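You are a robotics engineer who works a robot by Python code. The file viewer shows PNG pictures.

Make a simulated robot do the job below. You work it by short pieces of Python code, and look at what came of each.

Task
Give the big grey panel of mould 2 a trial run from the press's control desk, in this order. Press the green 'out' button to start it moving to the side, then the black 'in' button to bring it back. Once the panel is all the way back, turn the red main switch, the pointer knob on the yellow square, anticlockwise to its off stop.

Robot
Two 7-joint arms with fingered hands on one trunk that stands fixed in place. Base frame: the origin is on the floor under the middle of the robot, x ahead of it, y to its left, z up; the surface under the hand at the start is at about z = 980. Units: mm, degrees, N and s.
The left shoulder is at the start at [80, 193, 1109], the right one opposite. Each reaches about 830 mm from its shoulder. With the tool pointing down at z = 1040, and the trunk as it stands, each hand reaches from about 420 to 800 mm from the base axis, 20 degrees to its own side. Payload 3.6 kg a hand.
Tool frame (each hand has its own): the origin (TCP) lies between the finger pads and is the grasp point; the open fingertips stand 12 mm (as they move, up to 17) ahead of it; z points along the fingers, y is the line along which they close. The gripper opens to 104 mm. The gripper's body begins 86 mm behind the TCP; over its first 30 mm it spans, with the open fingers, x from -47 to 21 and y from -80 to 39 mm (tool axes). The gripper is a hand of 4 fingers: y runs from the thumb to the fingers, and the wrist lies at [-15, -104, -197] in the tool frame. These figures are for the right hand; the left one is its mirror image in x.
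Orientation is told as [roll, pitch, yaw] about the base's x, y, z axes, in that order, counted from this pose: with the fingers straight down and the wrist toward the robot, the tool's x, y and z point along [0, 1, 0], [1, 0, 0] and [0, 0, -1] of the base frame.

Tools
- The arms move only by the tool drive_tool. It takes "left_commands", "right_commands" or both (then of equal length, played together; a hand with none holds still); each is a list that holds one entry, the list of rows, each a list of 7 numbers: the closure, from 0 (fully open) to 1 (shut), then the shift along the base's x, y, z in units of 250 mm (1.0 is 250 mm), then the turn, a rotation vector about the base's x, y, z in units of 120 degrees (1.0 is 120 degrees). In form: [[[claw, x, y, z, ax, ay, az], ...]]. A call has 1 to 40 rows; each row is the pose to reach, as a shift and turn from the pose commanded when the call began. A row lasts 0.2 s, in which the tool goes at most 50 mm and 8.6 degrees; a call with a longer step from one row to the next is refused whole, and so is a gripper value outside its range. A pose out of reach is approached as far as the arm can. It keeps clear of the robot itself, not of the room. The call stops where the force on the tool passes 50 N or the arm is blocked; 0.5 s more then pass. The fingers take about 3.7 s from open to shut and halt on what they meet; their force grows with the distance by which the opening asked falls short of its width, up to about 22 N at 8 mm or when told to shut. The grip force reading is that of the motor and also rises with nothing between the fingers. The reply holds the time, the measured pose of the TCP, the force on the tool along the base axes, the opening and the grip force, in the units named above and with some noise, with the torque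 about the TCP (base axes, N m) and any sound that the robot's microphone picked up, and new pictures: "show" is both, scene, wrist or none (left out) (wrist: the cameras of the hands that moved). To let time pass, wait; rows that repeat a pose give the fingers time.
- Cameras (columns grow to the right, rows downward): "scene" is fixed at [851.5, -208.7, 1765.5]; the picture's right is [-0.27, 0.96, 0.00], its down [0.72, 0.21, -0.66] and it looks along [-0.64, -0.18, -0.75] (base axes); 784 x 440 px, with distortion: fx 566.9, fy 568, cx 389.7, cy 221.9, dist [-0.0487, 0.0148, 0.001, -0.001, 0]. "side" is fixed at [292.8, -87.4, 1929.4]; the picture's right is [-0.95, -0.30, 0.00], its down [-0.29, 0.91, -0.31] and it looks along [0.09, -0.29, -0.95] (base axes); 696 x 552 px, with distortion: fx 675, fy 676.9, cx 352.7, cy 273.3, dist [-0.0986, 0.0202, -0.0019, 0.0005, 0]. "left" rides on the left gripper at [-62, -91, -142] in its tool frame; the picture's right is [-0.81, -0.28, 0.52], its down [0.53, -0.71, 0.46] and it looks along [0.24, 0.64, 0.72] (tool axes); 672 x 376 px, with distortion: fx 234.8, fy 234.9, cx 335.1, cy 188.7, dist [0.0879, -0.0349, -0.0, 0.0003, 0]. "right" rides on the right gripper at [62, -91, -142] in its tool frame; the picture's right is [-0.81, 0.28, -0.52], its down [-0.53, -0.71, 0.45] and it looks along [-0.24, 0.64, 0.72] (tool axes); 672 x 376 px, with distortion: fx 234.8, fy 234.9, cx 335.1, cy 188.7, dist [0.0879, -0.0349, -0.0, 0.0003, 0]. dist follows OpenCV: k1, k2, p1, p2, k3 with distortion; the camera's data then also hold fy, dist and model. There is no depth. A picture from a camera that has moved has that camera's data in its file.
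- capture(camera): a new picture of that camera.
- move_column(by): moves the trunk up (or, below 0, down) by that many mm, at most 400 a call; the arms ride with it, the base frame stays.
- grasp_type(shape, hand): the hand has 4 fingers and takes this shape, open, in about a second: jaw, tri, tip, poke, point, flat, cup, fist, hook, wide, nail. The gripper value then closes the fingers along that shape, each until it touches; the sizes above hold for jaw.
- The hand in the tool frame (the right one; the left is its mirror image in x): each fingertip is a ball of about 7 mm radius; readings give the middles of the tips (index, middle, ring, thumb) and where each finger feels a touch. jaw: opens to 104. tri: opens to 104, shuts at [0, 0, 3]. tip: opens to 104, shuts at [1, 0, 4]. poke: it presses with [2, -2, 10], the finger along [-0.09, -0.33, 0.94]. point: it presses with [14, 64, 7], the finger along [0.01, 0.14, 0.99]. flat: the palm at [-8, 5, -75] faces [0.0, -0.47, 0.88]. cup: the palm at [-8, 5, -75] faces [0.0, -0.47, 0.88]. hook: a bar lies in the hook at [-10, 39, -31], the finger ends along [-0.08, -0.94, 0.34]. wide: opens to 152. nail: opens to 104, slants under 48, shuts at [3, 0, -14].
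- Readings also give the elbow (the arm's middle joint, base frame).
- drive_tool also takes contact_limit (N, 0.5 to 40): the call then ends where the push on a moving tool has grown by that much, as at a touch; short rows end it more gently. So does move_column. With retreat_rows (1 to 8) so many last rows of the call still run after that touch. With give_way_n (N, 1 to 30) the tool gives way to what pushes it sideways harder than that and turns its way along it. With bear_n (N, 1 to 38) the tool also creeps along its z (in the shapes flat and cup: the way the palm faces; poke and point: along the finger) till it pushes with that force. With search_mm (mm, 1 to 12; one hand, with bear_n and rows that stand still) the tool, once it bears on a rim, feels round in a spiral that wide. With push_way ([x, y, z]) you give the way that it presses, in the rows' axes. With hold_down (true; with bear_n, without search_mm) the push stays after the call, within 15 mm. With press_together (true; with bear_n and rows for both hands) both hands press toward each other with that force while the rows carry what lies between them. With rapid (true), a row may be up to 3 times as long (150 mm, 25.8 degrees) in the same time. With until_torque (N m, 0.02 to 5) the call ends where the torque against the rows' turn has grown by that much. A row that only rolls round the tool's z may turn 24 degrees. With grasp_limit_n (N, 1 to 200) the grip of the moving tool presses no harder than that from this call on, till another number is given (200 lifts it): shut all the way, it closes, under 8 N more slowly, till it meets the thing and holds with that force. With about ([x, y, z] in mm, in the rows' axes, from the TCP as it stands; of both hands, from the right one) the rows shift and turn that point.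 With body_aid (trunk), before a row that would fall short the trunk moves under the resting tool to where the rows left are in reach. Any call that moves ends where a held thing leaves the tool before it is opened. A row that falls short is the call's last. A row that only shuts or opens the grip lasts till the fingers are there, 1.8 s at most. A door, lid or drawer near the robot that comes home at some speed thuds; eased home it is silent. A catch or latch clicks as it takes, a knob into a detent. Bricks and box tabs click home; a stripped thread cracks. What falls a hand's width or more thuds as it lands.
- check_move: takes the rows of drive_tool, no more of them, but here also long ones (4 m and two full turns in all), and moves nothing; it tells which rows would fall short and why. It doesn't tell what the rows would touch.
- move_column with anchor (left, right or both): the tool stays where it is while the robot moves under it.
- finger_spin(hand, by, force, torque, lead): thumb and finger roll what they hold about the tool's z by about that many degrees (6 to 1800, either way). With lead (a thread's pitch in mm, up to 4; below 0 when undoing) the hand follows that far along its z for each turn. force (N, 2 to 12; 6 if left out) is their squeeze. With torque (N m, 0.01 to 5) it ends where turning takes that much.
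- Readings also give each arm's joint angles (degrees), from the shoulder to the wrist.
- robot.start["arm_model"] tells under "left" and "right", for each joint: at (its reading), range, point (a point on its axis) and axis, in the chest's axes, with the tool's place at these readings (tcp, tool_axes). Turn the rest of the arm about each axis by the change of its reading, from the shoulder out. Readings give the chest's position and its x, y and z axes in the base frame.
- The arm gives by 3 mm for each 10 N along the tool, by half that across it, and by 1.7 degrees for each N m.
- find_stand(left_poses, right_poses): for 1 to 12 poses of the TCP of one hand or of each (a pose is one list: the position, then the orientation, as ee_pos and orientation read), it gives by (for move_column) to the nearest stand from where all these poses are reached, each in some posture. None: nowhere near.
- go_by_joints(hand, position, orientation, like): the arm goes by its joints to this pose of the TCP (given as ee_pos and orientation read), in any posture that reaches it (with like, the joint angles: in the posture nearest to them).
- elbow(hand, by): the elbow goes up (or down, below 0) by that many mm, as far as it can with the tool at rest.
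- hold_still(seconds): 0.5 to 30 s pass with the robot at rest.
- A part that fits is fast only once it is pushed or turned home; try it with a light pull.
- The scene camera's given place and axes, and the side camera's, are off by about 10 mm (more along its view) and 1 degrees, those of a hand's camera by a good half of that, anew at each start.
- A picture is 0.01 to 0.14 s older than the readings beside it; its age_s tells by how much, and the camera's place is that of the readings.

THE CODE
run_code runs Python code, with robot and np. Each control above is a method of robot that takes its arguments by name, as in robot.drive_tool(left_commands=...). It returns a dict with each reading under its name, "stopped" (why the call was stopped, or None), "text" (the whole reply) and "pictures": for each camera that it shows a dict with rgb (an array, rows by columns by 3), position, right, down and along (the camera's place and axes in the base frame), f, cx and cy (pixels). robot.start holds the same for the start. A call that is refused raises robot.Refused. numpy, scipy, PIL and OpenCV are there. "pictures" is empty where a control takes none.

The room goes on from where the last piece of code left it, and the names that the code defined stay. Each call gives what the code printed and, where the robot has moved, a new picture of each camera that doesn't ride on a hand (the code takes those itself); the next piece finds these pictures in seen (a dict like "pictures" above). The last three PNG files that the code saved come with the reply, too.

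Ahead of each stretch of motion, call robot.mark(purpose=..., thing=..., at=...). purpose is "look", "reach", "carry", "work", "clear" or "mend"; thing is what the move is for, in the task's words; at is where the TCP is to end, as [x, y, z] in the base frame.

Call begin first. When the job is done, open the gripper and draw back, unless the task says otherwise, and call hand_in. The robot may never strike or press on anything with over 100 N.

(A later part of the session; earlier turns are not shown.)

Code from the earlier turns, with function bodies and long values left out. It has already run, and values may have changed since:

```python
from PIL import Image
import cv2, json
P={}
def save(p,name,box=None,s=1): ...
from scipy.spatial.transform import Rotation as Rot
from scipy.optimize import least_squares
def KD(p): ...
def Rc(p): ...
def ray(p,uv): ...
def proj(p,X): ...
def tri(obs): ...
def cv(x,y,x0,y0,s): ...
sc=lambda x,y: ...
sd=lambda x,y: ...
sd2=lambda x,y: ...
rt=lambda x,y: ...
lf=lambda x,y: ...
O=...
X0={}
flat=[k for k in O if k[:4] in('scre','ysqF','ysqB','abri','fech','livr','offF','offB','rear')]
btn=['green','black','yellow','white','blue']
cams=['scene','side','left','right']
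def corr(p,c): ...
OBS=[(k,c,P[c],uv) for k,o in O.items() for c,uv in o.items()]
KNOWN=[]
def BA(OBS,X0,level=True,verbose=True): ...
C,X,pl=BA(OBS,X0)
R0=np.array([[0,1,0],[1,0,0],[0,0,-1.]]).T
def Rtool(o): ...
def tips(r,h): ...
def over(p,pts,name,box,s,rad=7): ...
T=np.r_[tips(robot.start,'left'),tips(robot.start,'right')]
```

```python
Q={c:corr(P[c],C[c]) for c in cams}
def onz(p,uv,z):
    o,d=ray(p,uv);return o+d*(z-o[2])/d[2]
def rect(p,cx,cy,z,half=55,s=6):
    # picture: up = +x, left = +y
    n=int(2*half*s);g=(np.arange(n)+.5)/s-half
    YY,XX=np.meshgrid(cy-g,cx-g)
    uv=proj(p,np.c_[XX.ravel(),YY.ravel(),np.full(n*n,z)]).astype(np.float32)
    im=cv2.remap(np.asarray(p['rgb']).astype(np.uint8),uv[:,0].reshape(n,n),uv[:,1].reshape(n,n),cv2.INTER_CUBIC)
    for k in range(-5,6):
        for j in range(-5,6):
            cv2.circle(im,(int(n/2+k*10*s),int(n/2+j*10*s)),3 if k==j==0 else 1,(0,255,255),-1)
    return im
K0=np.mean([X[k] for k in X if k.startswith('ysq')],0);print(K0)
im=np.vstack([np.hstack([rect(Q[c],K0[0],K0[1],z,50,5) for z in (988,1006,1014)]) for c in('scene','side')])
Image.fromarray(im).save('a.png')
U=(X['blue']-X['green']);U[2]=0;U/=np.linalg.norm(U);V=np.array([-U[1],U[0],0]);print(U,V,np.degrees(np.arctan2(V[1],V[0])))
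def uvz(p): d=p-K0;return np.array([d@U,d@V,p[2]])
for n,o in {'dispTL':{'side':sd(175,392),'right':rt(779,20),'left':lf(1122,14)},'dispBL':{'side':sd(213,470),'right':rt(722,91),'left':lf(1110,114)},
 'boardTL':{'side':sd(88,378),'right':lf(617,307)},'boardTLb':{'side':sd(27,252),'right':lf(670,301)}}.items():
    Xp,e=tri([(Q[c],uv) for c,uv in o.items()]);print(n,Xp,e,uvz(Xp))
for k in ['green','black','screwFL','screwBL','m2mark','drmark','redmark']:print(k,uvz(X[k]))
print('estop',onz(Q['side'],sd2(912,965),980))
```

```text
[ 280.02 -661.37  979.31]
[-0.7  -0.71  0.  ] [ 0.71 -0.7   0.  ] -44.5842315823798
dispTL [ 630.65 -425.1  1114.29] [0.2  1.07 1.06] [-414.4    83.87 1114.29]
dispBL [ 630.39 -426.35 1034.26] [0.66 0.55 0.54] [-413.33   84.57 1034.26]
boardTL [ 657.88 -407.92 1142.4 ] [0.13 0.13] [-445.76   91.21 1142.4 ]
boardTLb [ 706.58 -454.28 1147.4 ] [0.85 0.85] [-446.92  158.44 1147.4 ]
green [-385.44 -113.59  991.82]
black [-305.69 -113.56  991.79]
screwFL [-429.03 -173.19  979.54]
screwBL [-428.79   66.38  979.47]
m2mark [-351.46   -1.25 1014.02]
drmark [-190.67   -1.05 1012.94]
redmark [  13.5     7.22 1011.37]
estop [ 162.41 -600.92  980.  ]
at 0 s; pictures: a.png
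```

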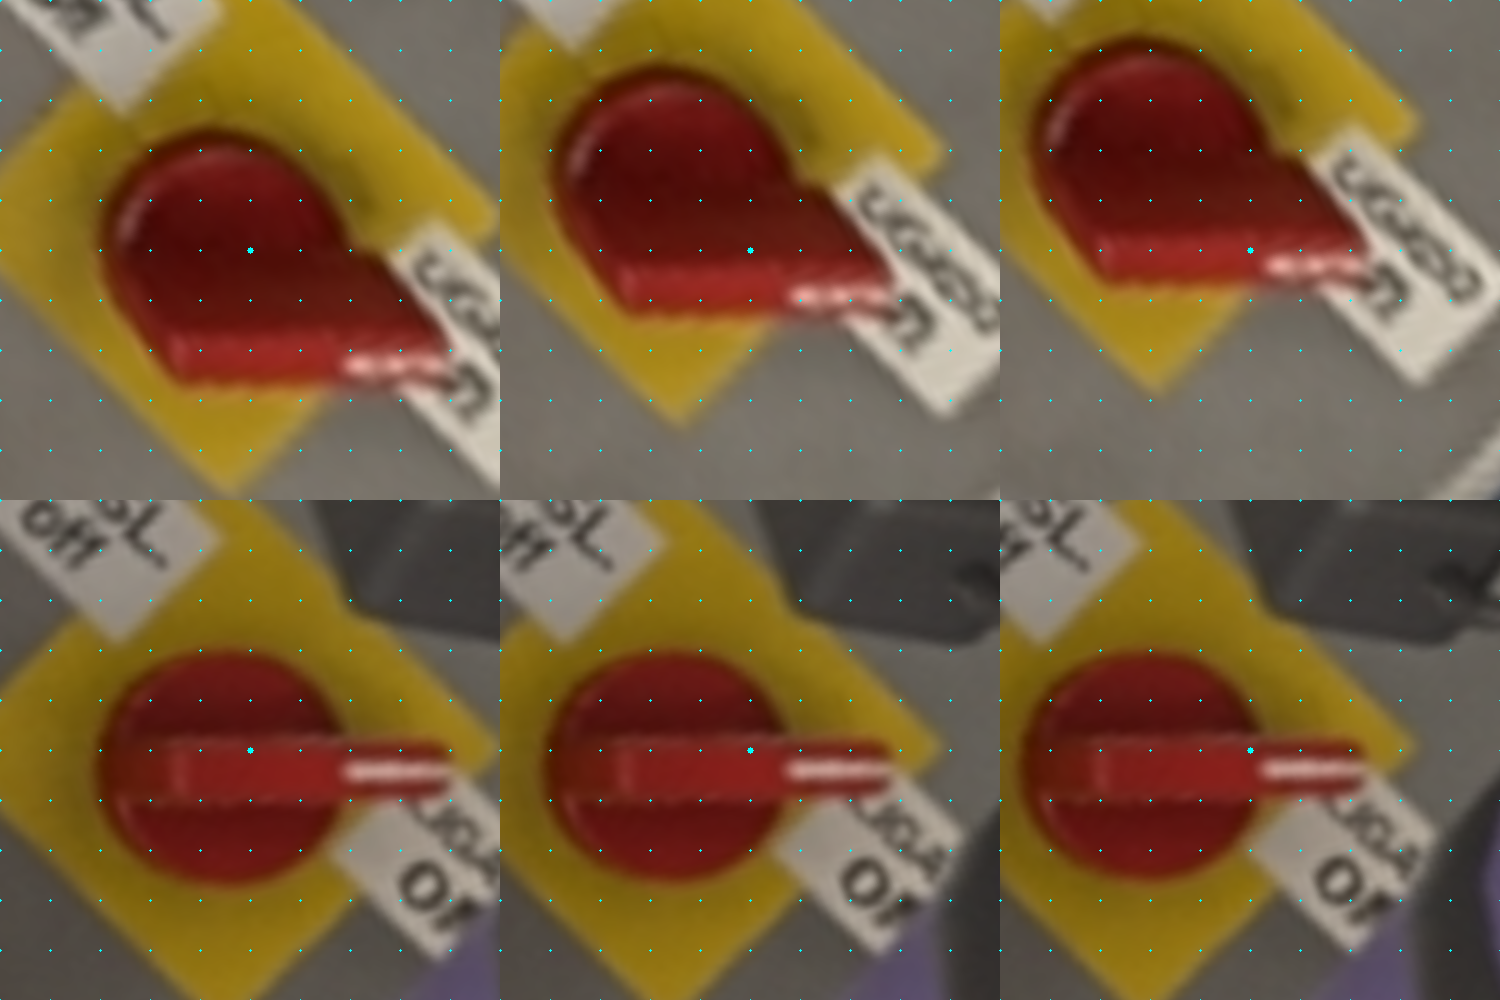

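```python
AM=robot.start['arm_model']['right']
def fk(q,r=robot.start):
    R=np.eye(3);t=np.zeros(3);pts=[]
    for i in range(7):
        a=np.array(AM['axis'][i]);p=np.array(AM['point'][i]);pts.append(R@p+t)
        Ri=Rot.from_rotvec(a/np.linalg.norm(a)*np.radians(q[i]-AM['at'][i])).as_matrix()
        t=R@(p-Ri@p)+t;R=R@Ri
    Cx=np.array(r['chest axes']).T;c=np.array(r['chest position'])
    return c+Cx@(R@np.array(AM['tcp'])+t),Cx@R@np.array(AM['tool_axes']).T,np.array(pts)@Cx.T+c
lo,hi=np.array(AM['range']).T
def ik(p,R,q0,r=robot.start):
    def f(q):
        a,b,_=fk(q,r);return np.r_[a-p,np.degrees(Rot.from_matrix(b@R.T).as_rotvec())*3,(q-q0)*.02]
    s=least_squares(f,np.clip(q0,lo+2.1,hi-2.1),bounds=(lo+2,hi-2));return s.x,np.linalg.norm(s.fun[:6])
def ori(R): return Rot.from_matrix(R@R0.T).as_euler('xyz',degrees=True)
def mkrows(p0,Ra,poses):
    return [[float(c)]+list(map(float,(np.array(p)-p0)/250))+list(map(float,np.degrees(Rot.from_matrix(R@Ra.T).as_rotvec())/120)) for c,p,R in poses]
def slerp(Ra,Rb,s): return Rot.from_rotvec(Rot.from_matrix(Rb@Ra.T).as_rotvec()*s).as_matrix()@Ra
def bez(cp,s):
    cp=[np.array(c,float) for c in cp]
    while len(cp)>1: cp=[a*(1-s)+b*s for a,b in zip(cp,cp[1:])]
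    return cp[0]
def path(cp,Ra,Rb,n,c0=0,c1=0):
    out=[]
    for i in range(1,n+1):
        s=i/n;s=s*s*(3-2*s);out.append((c0+(c1-c0)*s,bez(cp,s),slerp(Ra,Rb,s)))
    return out
q=np.array(robot.start['right_joint angles']);print(fk(q)[0])
KN=np.array([276.4,-655.6,1005])
for n,p,o in [('g',X['green']+[0,0,10],[0,-8,-25]),('b',X['black']+[0,0,10],[0,-8,-35]),('k',KN,[0,0,-90]),('k',KN,[0,0,-135]),('k',KN,[0,8,-135]),('k',KN,[10,8,-150]),('k',KN,[20,8,-180]),('k',KN,[10,8,-90]),('k',KN,[0,8,-45])]:
    R=Rtool(o);q,e=ik(p,R,q);pts=fk(q)[2]
    print(n,o,q.round(),round(e,1),'elb',pts[3].round(),'wr',uvz(pts[5]).round(),'cam',uvz(p+R@[62,-91,-142]).round())
p0=np.array(robot.start['right_ee_pos']);Ra=Rtool(robot.start['right_orientation'])
Rg=Rtool([0,-8,-25]);pg=X['green']+[0,0,45]
rows=mkrows(p0,Ra,path([p0,pg+[0,0,110],pg],Ra,Rg,14))
print(robot.check_move(right_commands=[rows])['text'])
```

```text
[ 417.09 -438.61 1326.65]
g [0, -8, -25] [  7. 110.  34. 135.  63. -77.  87.] 0.0 elb [ 153. -480. 1209.] wr [-327. -232. 1183.] cam [-407. -238. 1130.]
b [0, -8, -35] [ 48. 113.  -7. 141.  65. -75.  91.] 0.0 elb [  76. -482. 1230.] wr [-269. -240. 1183.] cam [-349. -232. 1130.]
k [0, 0, -90] [ 66. 129. -50. 105.  80. -68.  87.] 0.0 elb [  -2. -450. 1267.] wr [ -65.  -91. 1202.] cam [-110.  -26. 1147.]
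k [0, 0, -135] [ 40. 124. -31.  89.  93. -91. 121.] 0.0 elb [  81. -460. 1272.] wr [-106.  -21. 1202.] cam [ -92.   56. 1147.]
k [0, 8, -135] [ 47. 123. -35.  87.  97. -89. 117.] 0.0 elb [  64. -464. 1264.] wr [ -78.  -21. 1215.] cam [ -71.   56. 1158.]
k [10, 8, -150] [ 47. 125. -36.  91.  97. -88. 139.] 0.0 elb [  61. -459. 1273.] wr [ -89.  -34. 1209.] cam [ -59.   47. 1167.]
k [20, 8, -180] [ 30. 128. -30.  86. 108. -90. 170.] 0.0 elb [ 112. -446. 1290.] wr [-115.   -8. 1198.] cam [ -43.   49. 1171.]
k [10, 8, -90] [ 65. 133. -56. 101.  96. -54.  81.] 0.0 elb [ -14. -436. 1283.] wr [ -22.  -95. 1209.] cam [ -76.  -29. 1167.]
k [0, 8, -45] [ 79. 127. -58.  94. 103. -57.  21.] 0.0 elb [ -32. -458. 1233.] wr [  13.  -83. 1215.] cam [ -64.  -77. 1158.]
every row is in reach
right fingertips at the last pose, as now bent (base frame): [[525.0, -326.0, 1042.0], [519.0, -342.0, 1041.0], [511.0, -357.0, 1045.0], [417.0, -283.0, 1026.0]]
at 0 s; pictures: scene, side
```

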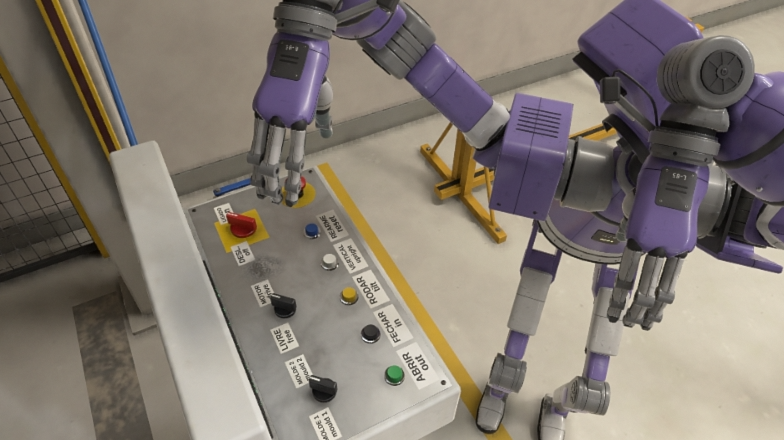

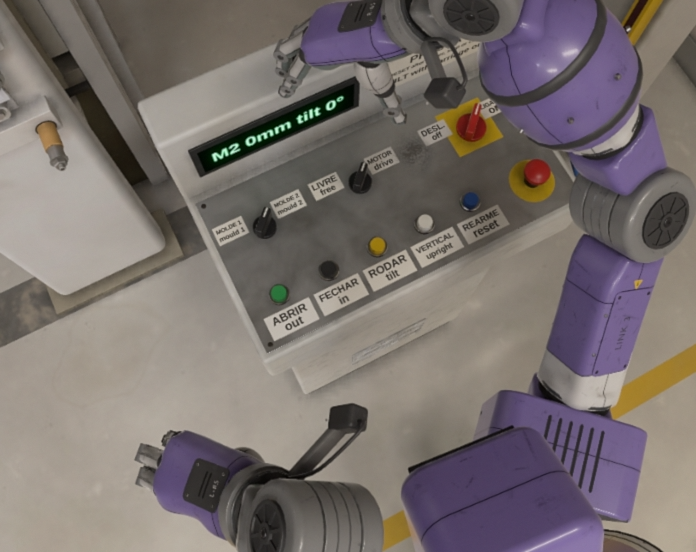

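```python
Rg=Rtool([0,0,0]);PT=np.array([2,-2,10.])
pg=X['green']-Rg@PT+[0,0,22]
robot.mark(purpose='reach',thing="green 'out' button",at=[float(v) for v in pg])
r=robot.grasp_type(shape='poke',hand='right');print(r['text'])
ft=np.array(r['right_fingertips']);tip=ft[np.argmax(ft[:,2])];print(tip)
pg=X['green']-Rg@tip+[0,0,7+22]
p0=np.array(r['right_ee_pos']);Ra=Rtool(r['right_orientation'])
rows=mkrows(p0,Ra,path([p0,pg+[0,0,130],pg],Ra,Rg,13))
r=robot.drive_tool(right_commands=[rows],show='wrist');print(r['text']);print(pg)
P1=r['pictures']['right'];r1=r
over(corr(P1,C['right']),list(tips(r,'right'))+[X['green'],X['black'],X['yellow']],'a.png',(0,0,672,376),2)
```

```text
time_s: 1.6
left_ee_pos: [415.2, -64.8, 1264.3]
left_orientation: [0.0, 0.0, 0.0]
left_contact_force: [0.7, -1.3, -0.6]
left_moment: [0.0, -0.04, -0.02]
left_width: 103.7
left_finger_force: 0.2
left_shape: jaw
left_fingertips: [[-6.4, 57.3, 3.4], [11.3, 58.8, 3.2], [27.7, 60.3, -0.4], [-0.2, -59.5, 2.2]]
left_joint angles: [160.8, 5.8, -65.0, 83.5, 88.8, -115.2, 77.9]
left_elbow: [315.4, 200.1, 1314.1]
right_ee_pos: [417.1, -438.8, 1327.3]
right_orientation: [-0.1, 0.0, -0.1]
right_contact_force: [0.6, 0.1, -0.7]
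right_moment: [0.0, -0.01, 0.02]
right_width: 0.0
right_finger_force: 0.0
right_shape: poke
right_fingertips: [[1.8, 6.4, 4.7], [-9.3, -2.1, -45.5], [-25.2, -5.3, -51.7], [11.7, 1.6, -36.8]]
right_joint angles: [30.2, 129.1, 36.8, 62.9, 120.3, -95.4, -1.0]
right_elbow: [109.7, -422.9, 1319.3]
trunk travel left (down, up): [-341.0, 195.0]
chest position: [63.0, 0.0, 1119.3]
chest axes: [[0.8469, 0.0, -0.5318], [0.0, 1.0, 0.0], [0.5318, 0.0, 0.8469]]
[1.8 6.4 4.7]
time_s: 4.6
left_ee_pos: [415.3, -64.8, 1264.3]
left_orientation: [0.0, 0.0, 0.0]
left_contact_force: [0.6, 0.3, 1.3]
left_moment: [-0.01, 0.02, 0.01]
left_width: 103.7
left_finger_force: 0.1
left_shape: jaw
left_fingertips: [[-6.4, 57.3, 3.4], [11.3, 58.8, 3.2], [27.7, 60.3, -0.4], [-0.2, -59.5, 2.2]]
left_joint angles: [160.8, 5.8, -65.0, 83.5, 88.8, -115.2, 77.9]
left_elbow: [315.4, 200.1, 1314.1]
right_ee_pos: [463.8, -308.3, 1024.8]
right_orientation: [-0.2, 0.0, -0.1]
right_contact_force: [-0.2, -0.2, -0.1]
right_moment: [-0.01, -0.02, 0.03]
right_width: 0.0
right_finger_force: 0.1
right_shape: poke
right_fingertips: [[2.5, 1.1, 3.7], [-9.5, -4.2, -47.0], [-24.6, -6.8, -54.6], [6.2, -3.3, -40.6]]
right_joint angles: [26.2, 108.5, 19.1, 125.5, 86.5, -61.7, 46.1]
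right_elbow: [116.5, -482.1, 1213.9]
right joints allow a turn about the tool's z of: [140.0, -200.0]
trunk travel left (down, up): [-341.0, 195.0]
chest position: [63.0, 0.0, 1119.3]
chest axes: [[0.8468, 0.0, -0.5318], [0.0, 1.0, 0.0], [0.5318, 0.0, 0.8468]]
[ 463.28 -308.92 1025.52]
at 5 s; pictures: scene, side, a.png
```

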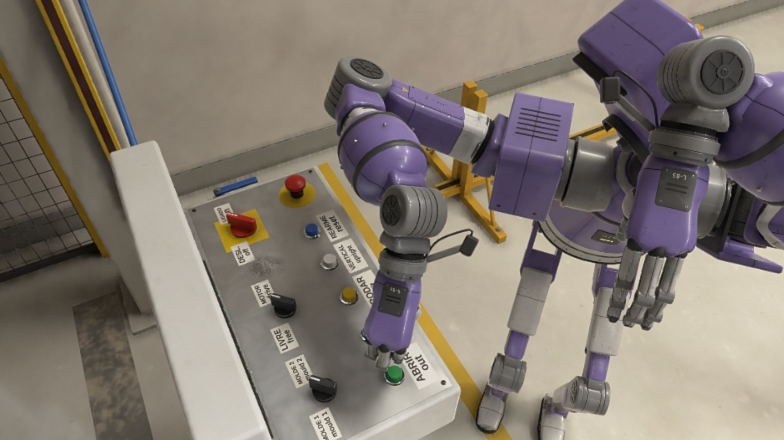

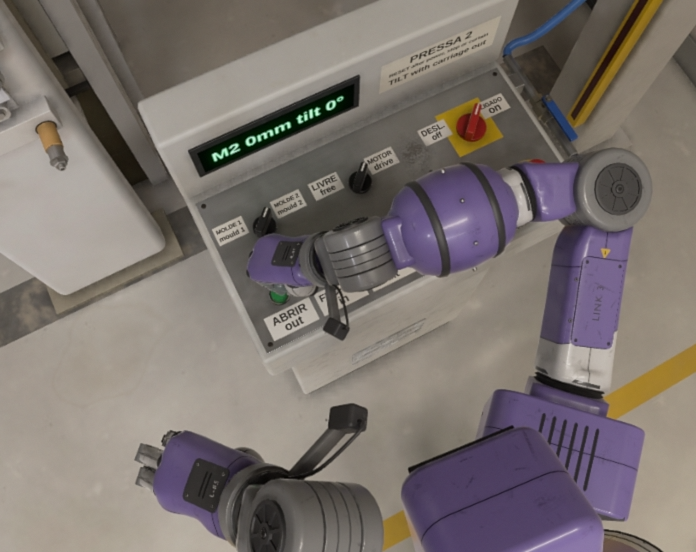

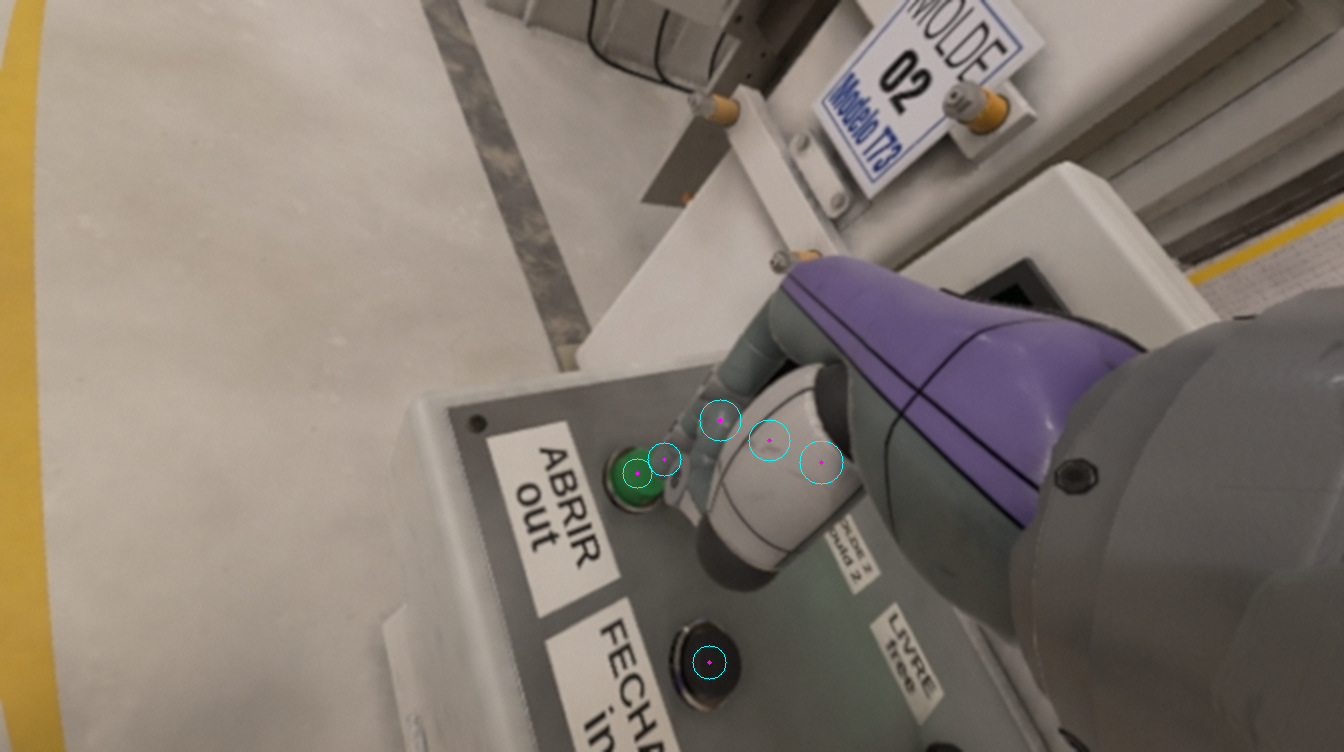

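```python
S1=dict(seen)
save(seen['side'],'a.png',(365,0,615,180),5)
over(corr(P1,C['right']),[X[k] for k in X],'b.png',(205,190,485,376),5,rad=1)
PL0=robot.capture(camera='left')['pictures']['left'];save(PL0,'c.png',None,2)
```

```text
at 5 s; pictures: a.png, b.png, c.png
```

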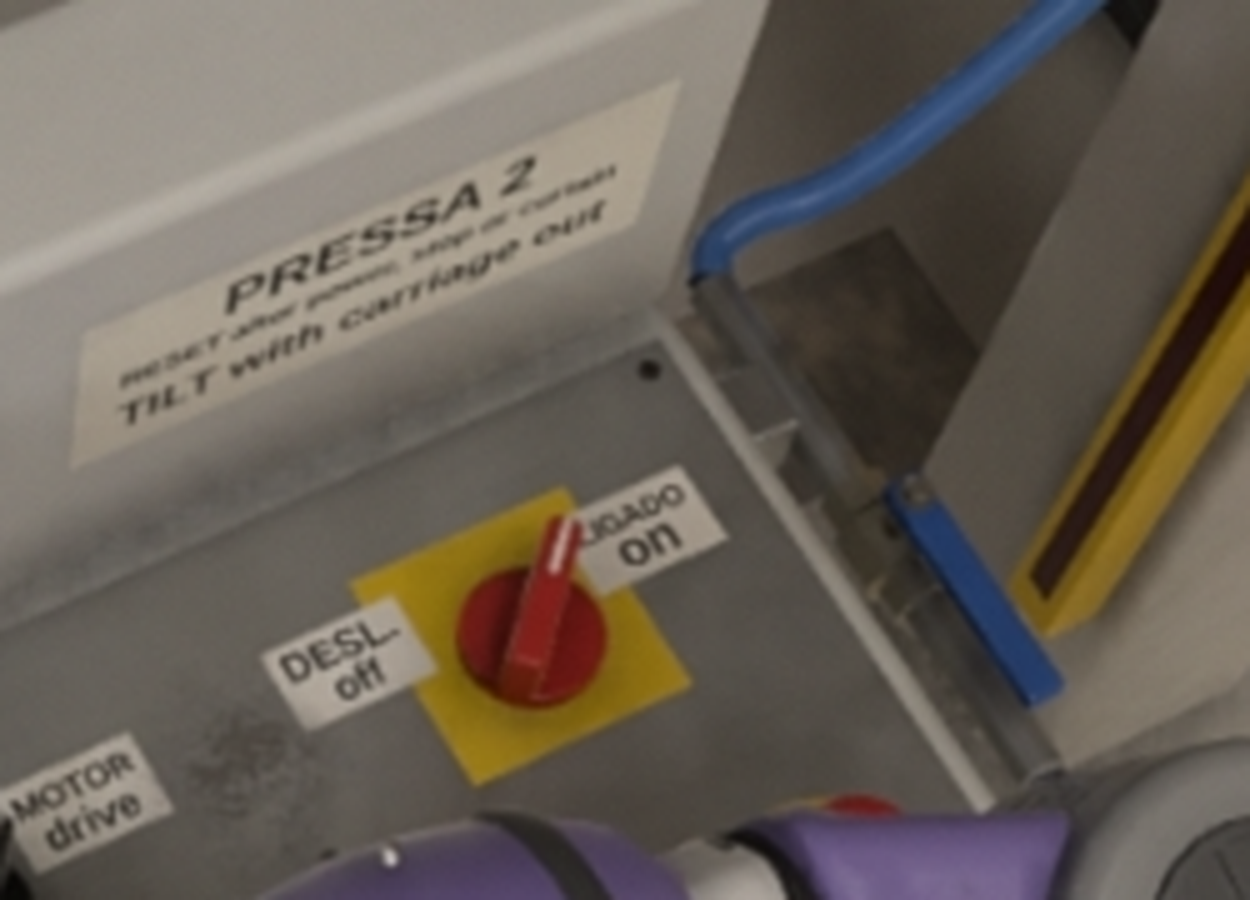

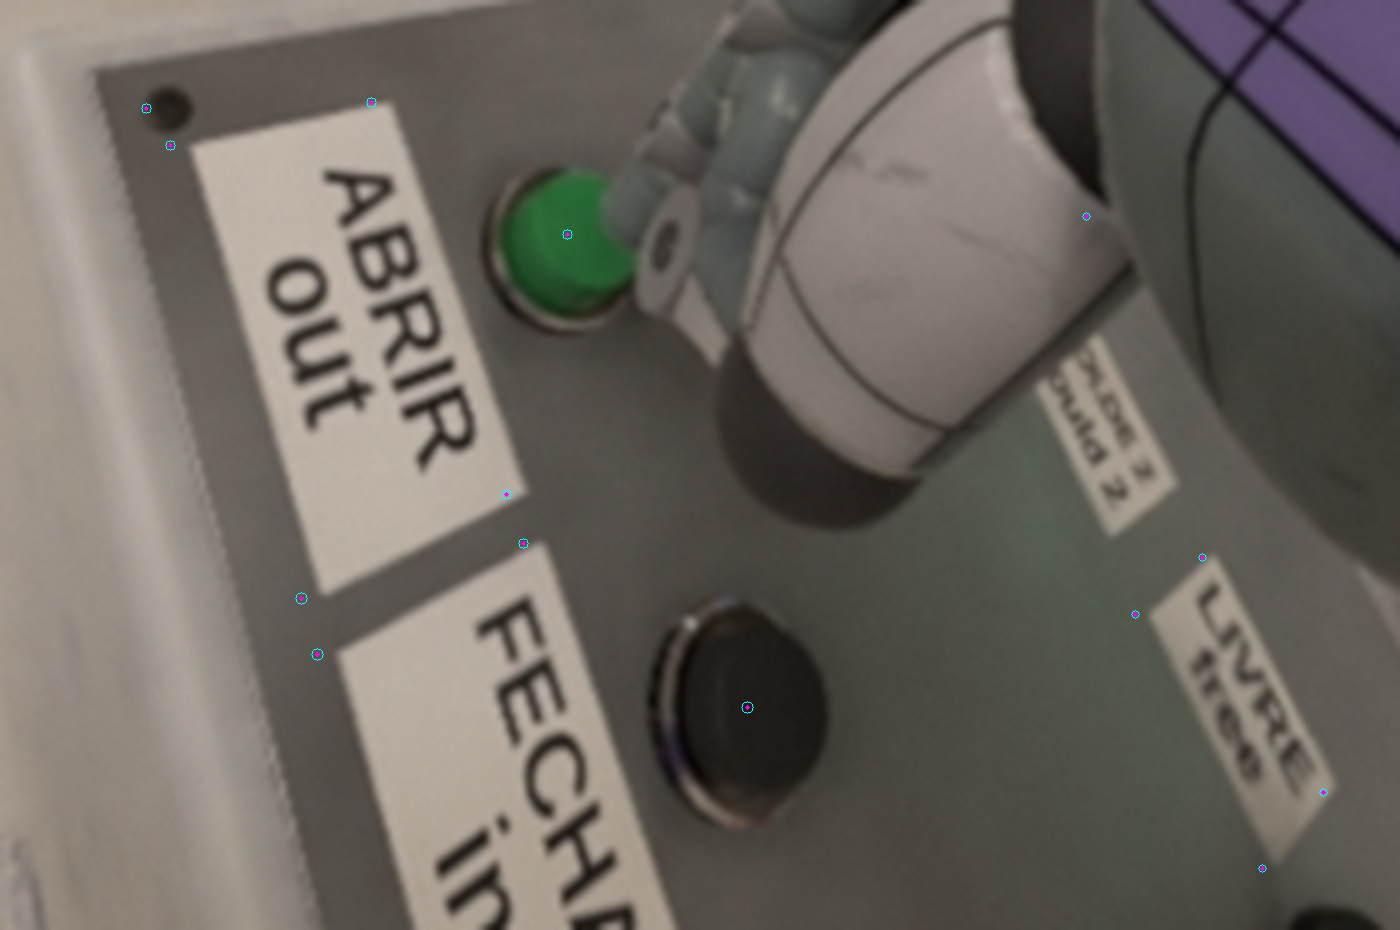

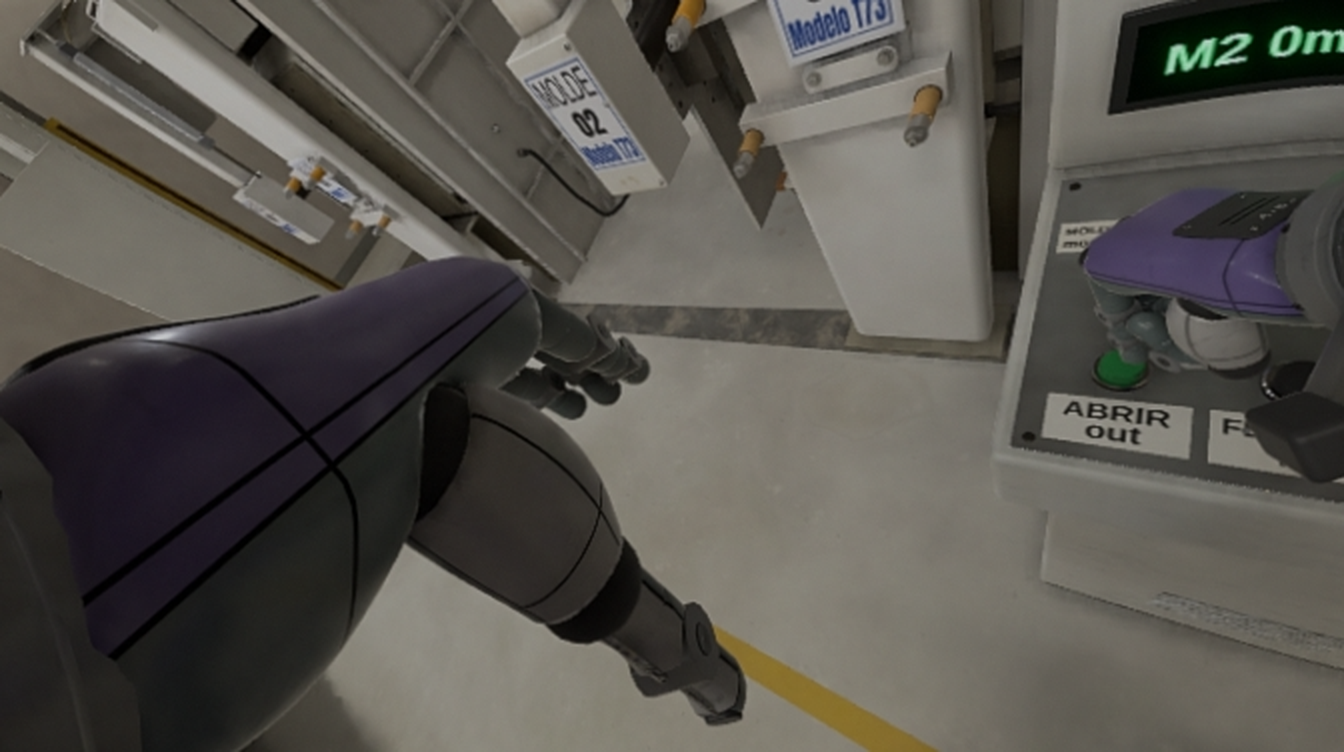

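```python
r2=lambda x,y:cv(x,y,205,190,5)
for k,xy in {'screwFL':(168,110),'abrirFL':(191,147),'abrirBL':(390,101),'abrirBR':(526,492),'abrirFR':(323,596),'fechBL':(543,541),'fechFL':(338,652),'livreFL':(1150,612),'livreBL':(1215,554),'livreBR':(1337,788),'livreFR':(1278,864),'black':(769,706)}.items():
    OBS.append((k,'right',P1,r2(*xy)))
KNOWN.append((tips(r1,'right')[0],'right',P1,r2(641,208),1.5))
KNOWN.append((tips(r1,'right')[0],'left',PL0,lf(1132,349),1.5))
KNOWN.append((T[4],'right',P['right'],cv(436,250,260,130,5),1.5))
KNOWN.append((T[4],'scene',P['scene'],cv(181,329,230,90,3),2))
KNOWN.append((T[1],'scene',P['scene'],cv(1196,694,230,90,3),2))
C,X,pl=BA(OBS,X)
Q={c:corr(P[c],C[c]) for c in cams}
K0=np.mean([X[k] for k in X if k.startswith('ysq')],0);print(K0)
# curtain post: vertical line from the two fixed cameras
o1,d1=ray(Q['side'],cv(1040,585,365,0,5));o2,d2=ray(Q['scene'],(80,70))
t=np.linalg.solve(np.c_[d1[:2],-d2[:2]],(o2-o1)[:2]);print('post',o1+d1*t[0],uvz(o1+d1*t[0]))
print('far post',uvz(onz(Q['left'],lf(340,285),300)))
```

```text
cost 45.94367139672839 271 plane [982.49  12.35] [ 0.01 -0.02]
scene [-1.11  2.04 -3.35  0.61 -0.2  -1.82]
side [-1.28  5.01  8.86 -0.29  0.25 -0.45]
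left [ 4.43 -2.74  7.27  0.29  0.16  0.25]
right [ -2.67  -1.85 -10.98  -0.2    0.52   0.16]
green [ 470.43 -307.83  994.75] [1.14 0.97 1.6 ]
black [ 414.73 -364.12  994.76] [1.13 1.04 1.59]
yellow [ 358.2  -420.69  994.84] [1.25 1.17 1.61]
white [ 302.87 -477.57  994.85] [1.45 1.43 1.63]
blue [ 246.96 -533.62  994.87] [1.61 1.63 1.64]
screwFL [ 458.73 -235.78  982.43] [1.13 0.91 1.6 ]
screwBL [ 627.9  -403.11  982.55] [1.49 1.26 1.61]
ysqFL [ 280.77 -602.64  982.41] [1.72 1.74 1.63]
ysqFR [ 225.06 -659.6   982.52] [1.9  1.99 1.65]
ysqBL [ 337.7  -659.55  982.59] [1.81 1.83 1.63]
ysqBR [ 281.71 -715.49  982.61] [1.98 2.07 1.65]
redmark [ 276.97 -673.82 1014.45] [1.91 2.11 2.41]
m2mark [ 526.01 -410.28 1016.76] [1.23 1.1  1.72]
drmark [ 413.69 -523.98 1015.61] [1.4  1.33 1.97]
abrirFL [ 455.27 -242.11  981.91] [1.13 0.91 1.6 ]
abrirBL [ 480.64 -267.24  982.5 ] [1.14 0.93 1.58]
abrirBR [ 430.11 -318.06  982.57] [1.12 0.98 1.59]
abrirFR [ 404.68 -293.3   982.38] [1.1  0.96 1.6 ]
fechBL [ 424.59 -323.73  982.55] [1.12 0.98 1.59]
fechFL [ 399.24 -298.74  982.33] [1.09 0.97 1.6 ]
fechBR [ 373.31 -374.59  982.49] [1.21 1.12 1.6 ]
fechFR [ 348.53 -349.77  982.47] [1.19 1.12 1.61]
livreFL [ 468.63 -463.34  982.59] [1.31 1.19 1.56]
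livreBL [ 489.48 -484.41  982.73] [1.36 1.23 1.56]
livreBR [ 455.2  -518.68  982.56] [1.39 1.3  1.56]
livreFR [ 435.08 -497.8   982.62] [1.34 1.26 1.56]
offFL [ 335.55 -604.8   982.57] [1.68 1.68 1.62]
offBL [ 357.02 -625.19  982.62] [1.72 1.71 1.62]
rearBL [ 256.68 -493.    982.4 ] [1.54 1.54 1.63]
rearFL [ 231.49 -468.45  982.3 ] [1.53 1.54 1.64]
rearFR [ 180.6  -519.26  982.5 ] [1.69 1.74 1.65]
res abrirFL scene [ 1.03 -0.61]
res abrirFL left [ 0.14 -1.22]
[ 0.34 -0.39  0.33  1.38  0.77  0.37  0.    0.39  0.71  0.87]
[ 281.31 -659.32  982.53]
post [    4.39 -1202.68   297.38] [581.38 184.19 297.38]
far post [-4964.98   486.65   300.  ]
at 5 s; pictures: none, as the robot has not moved
```

```python
def brief(r):
    print('\n'.join(l for l in r['text'].split('\n') if not l.startswith(('left_','chest','trunk'))));print('--')
def cur(r): return np.array(r['right_ee_pos'],float),Rtool(r['right_orientation'])
def press(r,B,thing,lim=10):
    p0,Ra=cur(r);tip=np.array(r['right_fingertips'][0])
    pc=B-Ra@tip+[0,0,7]
    robot.mark(purpose='work',thing=thing,at=[float(v) for v in pc-[0,0,4]])
    a=pc+[0,0,4]
    ps=[p0+(a-p0)*s for s in (1/3,2/3,1)]+[a-[0,0,2*i] for i in range(1,9)]
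    r=robot.drive_tool(right_commands=[mkrows(p0,Ra,[(0,p,Ra) for p in ps])],contact_limit=lim,show='none');print('contact at',pc);brief(r)
    return r
r=press(r1,X['green'],"green 'out' button")
p0,Ra=cur(r)
robot.mark(purpose='clear',thing="green 'out' button",at=[float(p0[0]),float(p0[1]),float(p0[2]+27)])
r=robot.drive_tool(right_commands=[[[0,0,0,d/250,0,0,0] for d in (8,22,30)]],show='none');brief(r)
pl_=robot.capture(camera='left')['pictures']['left'];save(pl_,'c.png',None,2)
```

```text
contact at [ 469.33 -310.32 1005.46]
time_s: 7.6
right_ee_pos: [470.7, -310.5, 1001.5]
right_orientation: [0.1, -0.7, 0.0]
right_contact_force: [0.9, -0.4, 3.6]
right_moment: [-0.02, 0.01, 0.01]
right_width: 0.0
right_finger_force: 0.0
right_shape: poke
right_fingertips: [[2.5, 1.1, 3.7], [-9.5, -4.2, -47.0], [-24.6, -6.8, -54.6], [6.2, -3.3, -40.6]]
right_touch: [[5.8, 2.9, 10.9], -, -, -]
right_joint angles: [23.1, 107.7, 17.7, 125.8, 82.0, -58.5, 47.9]
right_elbow: [123.3, -486.9, 1205.6]
right joints allow a turn about the tool's z of: [140.0, -200.0]
heard: click
stopped in row 11 (right hand): the force on the tool changed by as much as was asked; the commanded pose now lies on the row's line, as far along as the tool got
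--
time_s: 9.0
right_ee_pos: [468.2, -311.1, 1029.6]
right_orientation: [-0.1, -0.2, 0.0]
right_contact_force: [0.7, -0.6, 1.0]
right_moment: [-0.05, -0.01, 0.0]
right_width: 0.0
right_finger_force: 0.1
right_shape: poke
right_fingertips: [[2.6, -0.8, 1.9], [-9.5, -4.2, -47.0], [-24.6, -6.8, -54.6], [6.2, -3.3, -40.6]]
right_joint angles: [25.3, 109.9, 19.9, 123.8, 87.8, -60.9, 45.2]
right_elbow: [120.0, -482.4, 1221.3]
right joints allow a turn about the tool's z of: [140.0, -190.0]
--
at 10 s; pictures: scene, side, c.png
```

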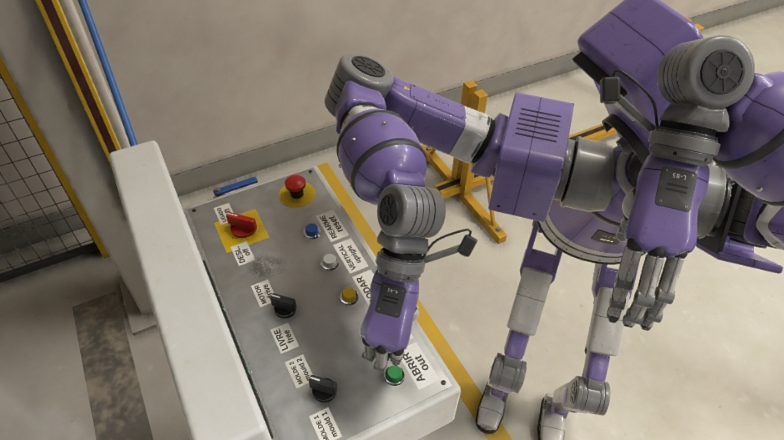

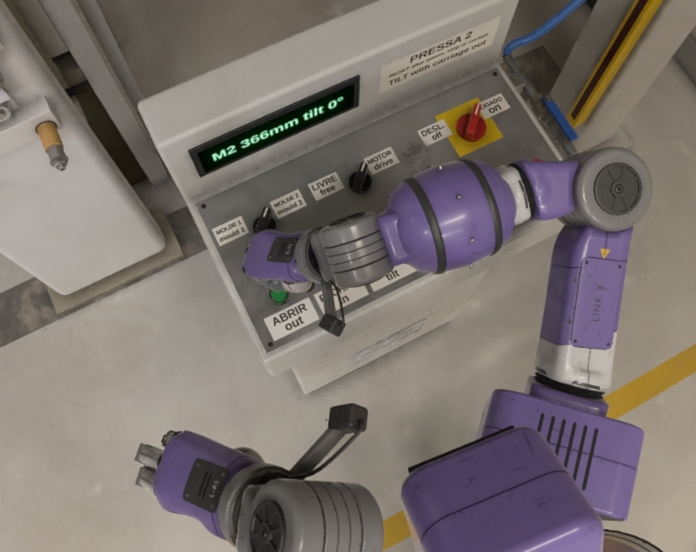

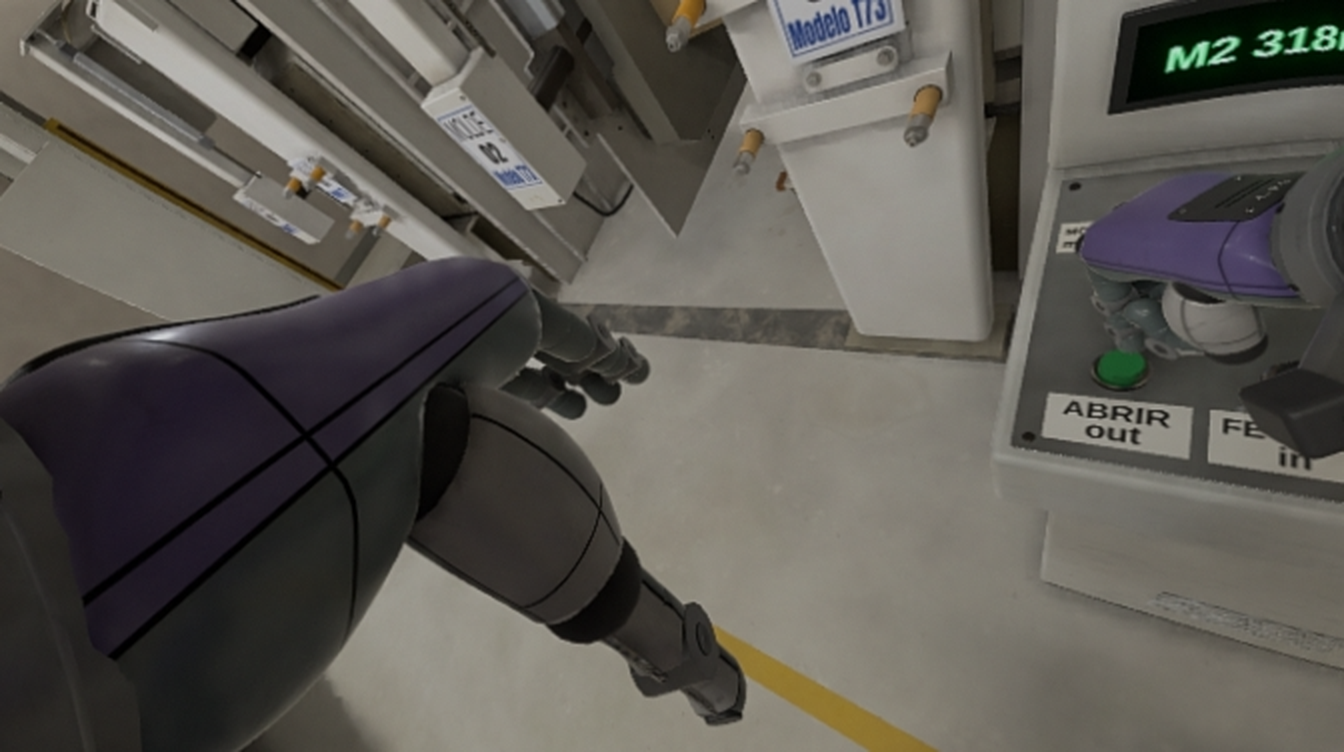

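```python
p0,Ra=cur(r);tip=np.array(r['right_fingertips'][0])
pb=X['black']-Ra@tip+[0,0,7+18]
robot.mark(purpose='reach',thing="black 'in' button",at=[float(v) for v in pb])
r=robot.drive_tool(right_commands=[mkrows(p0,Ra,path([p0,pb+[5,5,10],pb],Ra,Ra,6))],show='none');brief(r)
def disp():
    c=robot.capture(camera='side');p=c['pictures']['side'];print(c.get('time_s'))
    return np.asarray(p['rgb'])[70:185,185:365].astype(np.uint8)
ims=[disp() for i in range(3)];save(np.hstack(ims),'a.png',None,2.5)
pl_=robot.capture(camera='left')['pictures']['left'];save(pl_,'c.png',None,2)
```

```text
time_s: 11.7
right_ee_pos: [416.8, -367.5, 1022.0]
right_orientation: [0.1, -0.1, 0.1]
right_contact_force: [0.4, -0.7, 0.2]
right_moment: [-0.01, 0.02, -0.03]
right_width: 0.0
right_finger_force: 0.0
right_shape: poke
right_fingertips: [[3.5, 0.8, 2.8], [-9.5, -4.2, -47.0], [-24.6, -6.8, -54.6], [6.2, -3.3, -40.6]]
right_joint angles: [41.7, 72.5, 26.6, 127.4, 76.6, -97.6, 28.4]
right_elbow: [118.3, -493.8, 1033.0]
right joints allow a turn about the tool's z of: [150.0, -110.0]
--
None
None
None
at 13 s; pictures: scene, side, a.png, c.png
```

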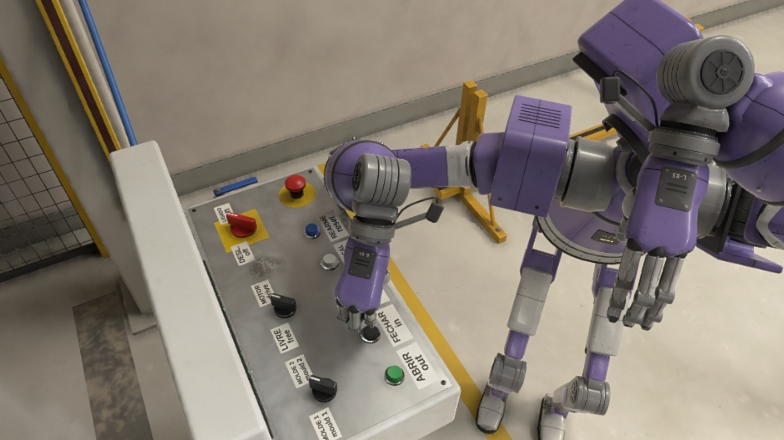

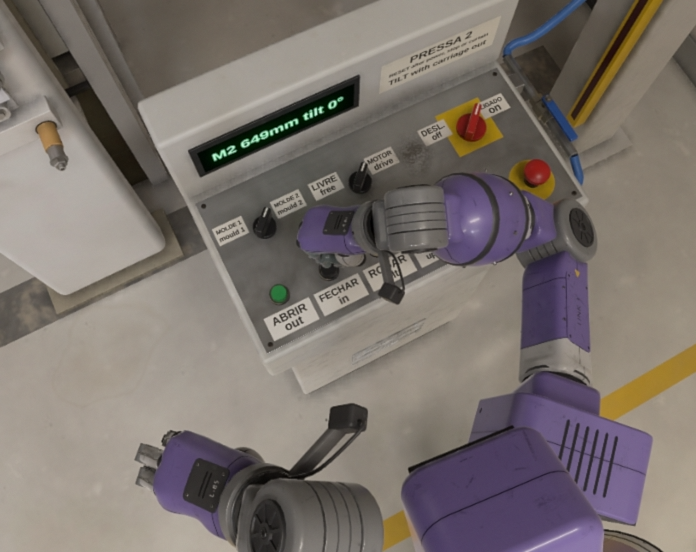

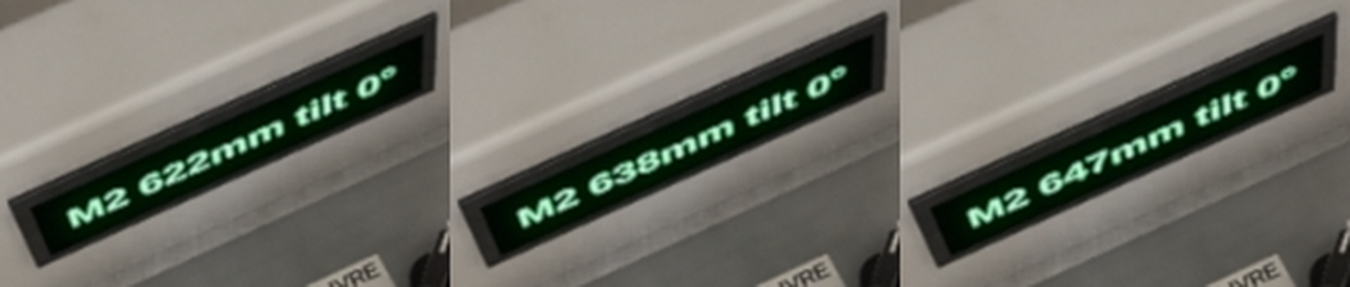

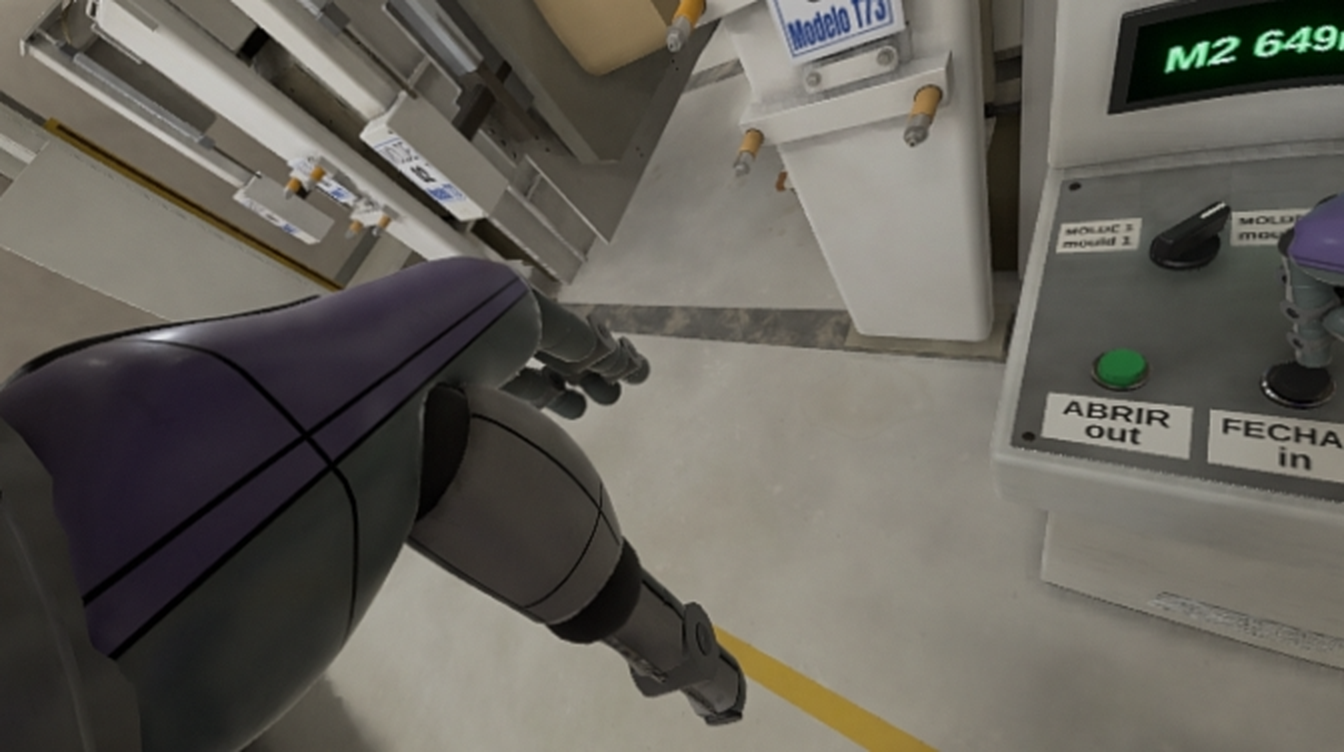

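```python
p0,Ra=cur(r);q=np.array(r['right_joint angles'])
print(fk(q,r)[0],fk(q,r)[2]);print('elbow',uvz(np.array(r['right_elbow'])))
ES,e=tri([(Q['scene'],(295,182)),(Q['side'],(537,171.5))]);print('estop top',ES,e,uvz(ES))
print('front edge',uvz(onz(Q['side'],sd(405,1030),982)),uvz(onz(Q['scene'],sc(1160,962),980)))
def ike(p,R,q0,ez):
    def f(q):
        a,b,pts=fk(q,r);return np.r_[a-p,np.degrees(Rot.from_matrix(b@R.T).as_rotvec())*3,(pts[3][2]-ez)*.3]
    s=least_squares(f,np.clip(q0,lo+.1,hi-.1),bounds=(lo,hi));return s.x,np.linalg.norm(s.fun)
for o,dz in (([0,0,0],0),([0,0,0],-22),([0,0,20],-22),([5,0,15],-22)):
    qq=q
    for ez in (1030,1070,1110,1150,1190,1230):
        qq,e=ike(p0+[0,0,dz],Rtool(o),qq,ez);print(o,dz,ez,qq.round(),round(e,1),uvz(fk(qq,r)[2][3]).round())
c=robot.check_move(right_commands=[[[0,0,0,-22/250,0,0,0]]]);print({k:v for k,v in c.items() if k!='pictures'})
save(seen['side'],'a.png',(380,100,640,400),4)
```

```text
[ 416.23 -366.66 1021.3 ] [[  79.94 -124.6  1108.76]
 [  79.94 -192.6  1108.76]
 [  84.61 -281.88 1081.  ]
 [ 119.19 -494.05 1032.76]
 [ 191.25 -475.01 1094.37]
 [ 311.41 -382.51 1218.26]
 [ 344.62 -382.36 1174.45]]
elbow [  -3.46 -232.28 1033.  ]
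estop top [ 164.2  -599.59 1013.99] [0.62 0.62] [  39.66 -125.33 1013.99]
front edge [-444.81 -191.71  982.  ] [-447.7  -187.93  980.  ]
[0, 0, 0] 0 1030 [ 44.  72.  25. 127.  76. -99.  28.] 0.0 [  -8. -230. 1030.]
[0, 0, 0] 0 1070 [ 22.  80.  41. 127.  80. -89.  30.] 0.0 [  19. -242. 1070.]
[0, 0, 0] 0 1110 [-39.  84.  96. 127.  84. -79.  32.] 0.0 [  36. -255. 1110.]
[0, 0, 0] 0 1150 [-66.  83. 121. 127.  86. -76.  32.] 7.3 [  41. -261. 1126.]
[0, 0, 0] 0 1190 [-66.  82. 121. 127.  86. -75.  32.] 19.3 [  42. -263. 1126.]
[0, 0, 0] 0 1230 [-66.  82. 121. 128.  86. -75.  32.] 31.2 [  43. -264. 1126.]
[0, 0, 0] -22 1030 [ 32.  73.  31. 129.  75. -93.  28.] 0.0 [   7. -241. 1030.]
[0, 0, 0] -22 1070 [  7.  80.  51. 129.  79. -84.  31.] 0.0 [  29. -251. 1070.]
[0, 0, 0] -22 1110 [-46.  82.  98. 129.  82. -75.  32.] 0.0 [  42. -262. 1110.]
[0, 0, 0] -22 1150 [-66.  81. 116. 129.  83. -72.  33.] 7.6 [  46. -267. 1125.]
[0, 0, 0] -22 1190 [-66.  81. 116. 129.  83. -71.  32.] 19.6 [  47. -268. 1125.]
[0, 0, 0] -22 1230 [-66.  80. 116. 129.  83. -71.  32.] 31.6 [  48. -269. 1125.]
[0, 0, 20] -22 1030 [ 30.  73.  34. 122.  87. -89.   5.] 0.0 [  10. -244. 1030.]
[0, 0, 20] -22 1070 [  3.  79.  54. 122.  91. -79.   5.] 0.0 [  31. -254. 1070.]
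[0, 0, 20] -22 1110 [-48.  82.  99. 122.  96. -70.   5.] 0.0 [  44. -264. 1110.]
[0, 0, 20] -22 1150 [-66.  81. 115. 122.  98. -67.   4.] 7.7 [  47. -268. 1124.]
[0, 0, 20] -22 1190 [-66.  80. 115. 122.  98. -66.   4.] 19.7 [  48. -269. 1125.]
[0, 0, 20] -22 1230 [-66.  80. 115. 122.  98. -66.   4.] 31.6 [  49. -270. 1125.]
[5, 0, 15] -22 1030 [ 27.  73.  36. 121.  88. -88.  10.] 0.0 [  13. -246. 1030.]
[5, 0, 15] -22 1070 [  0.  79.  56. 121.  93. -78.  10.] 0.0 [  34. -256. 1070.]
[5, 0, 15] -22 1110 [-49.  81.  99. 121.  98. -69.   9.] 0.0 [  46. -266. 1110.]
[5, 0, 15] -22 1150 [-66.  80. 114. 121.  99. -66.   9.] 7.7 [  49. -271. 1124.]
[5, 0, 15] -22 1190 [-66.  80. 114. 121.  99. -66.   9.] 19.6 [  50. -272. 1125.]
[5, 0, 15] -22 1230 [-66.  80. 114. 121.  99. -65.   9.] 31.6 [  51. -273. 1125.]
{'stopped': None, 'text': 'every row is in reach\nright fingertips at the last pose, as now bent (base frame): [[418.0, -363.0, 997.0], [413.0, -376.0, 1047.0], [410.0, -392.0, 1054.0], [414.0, -360.0, 1041.0]]', 'every row is in reach': '', 'right fingertips at the last pose, as now bent (base frame)': [[418.0, -363.0, 997.0], [413.0, -376.0, 1047.0], [410.0, -392.0, 1054.0], [414.0, -360.0, 1041.0]]}
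at 13 s; pictures: scene, side, a.png
```

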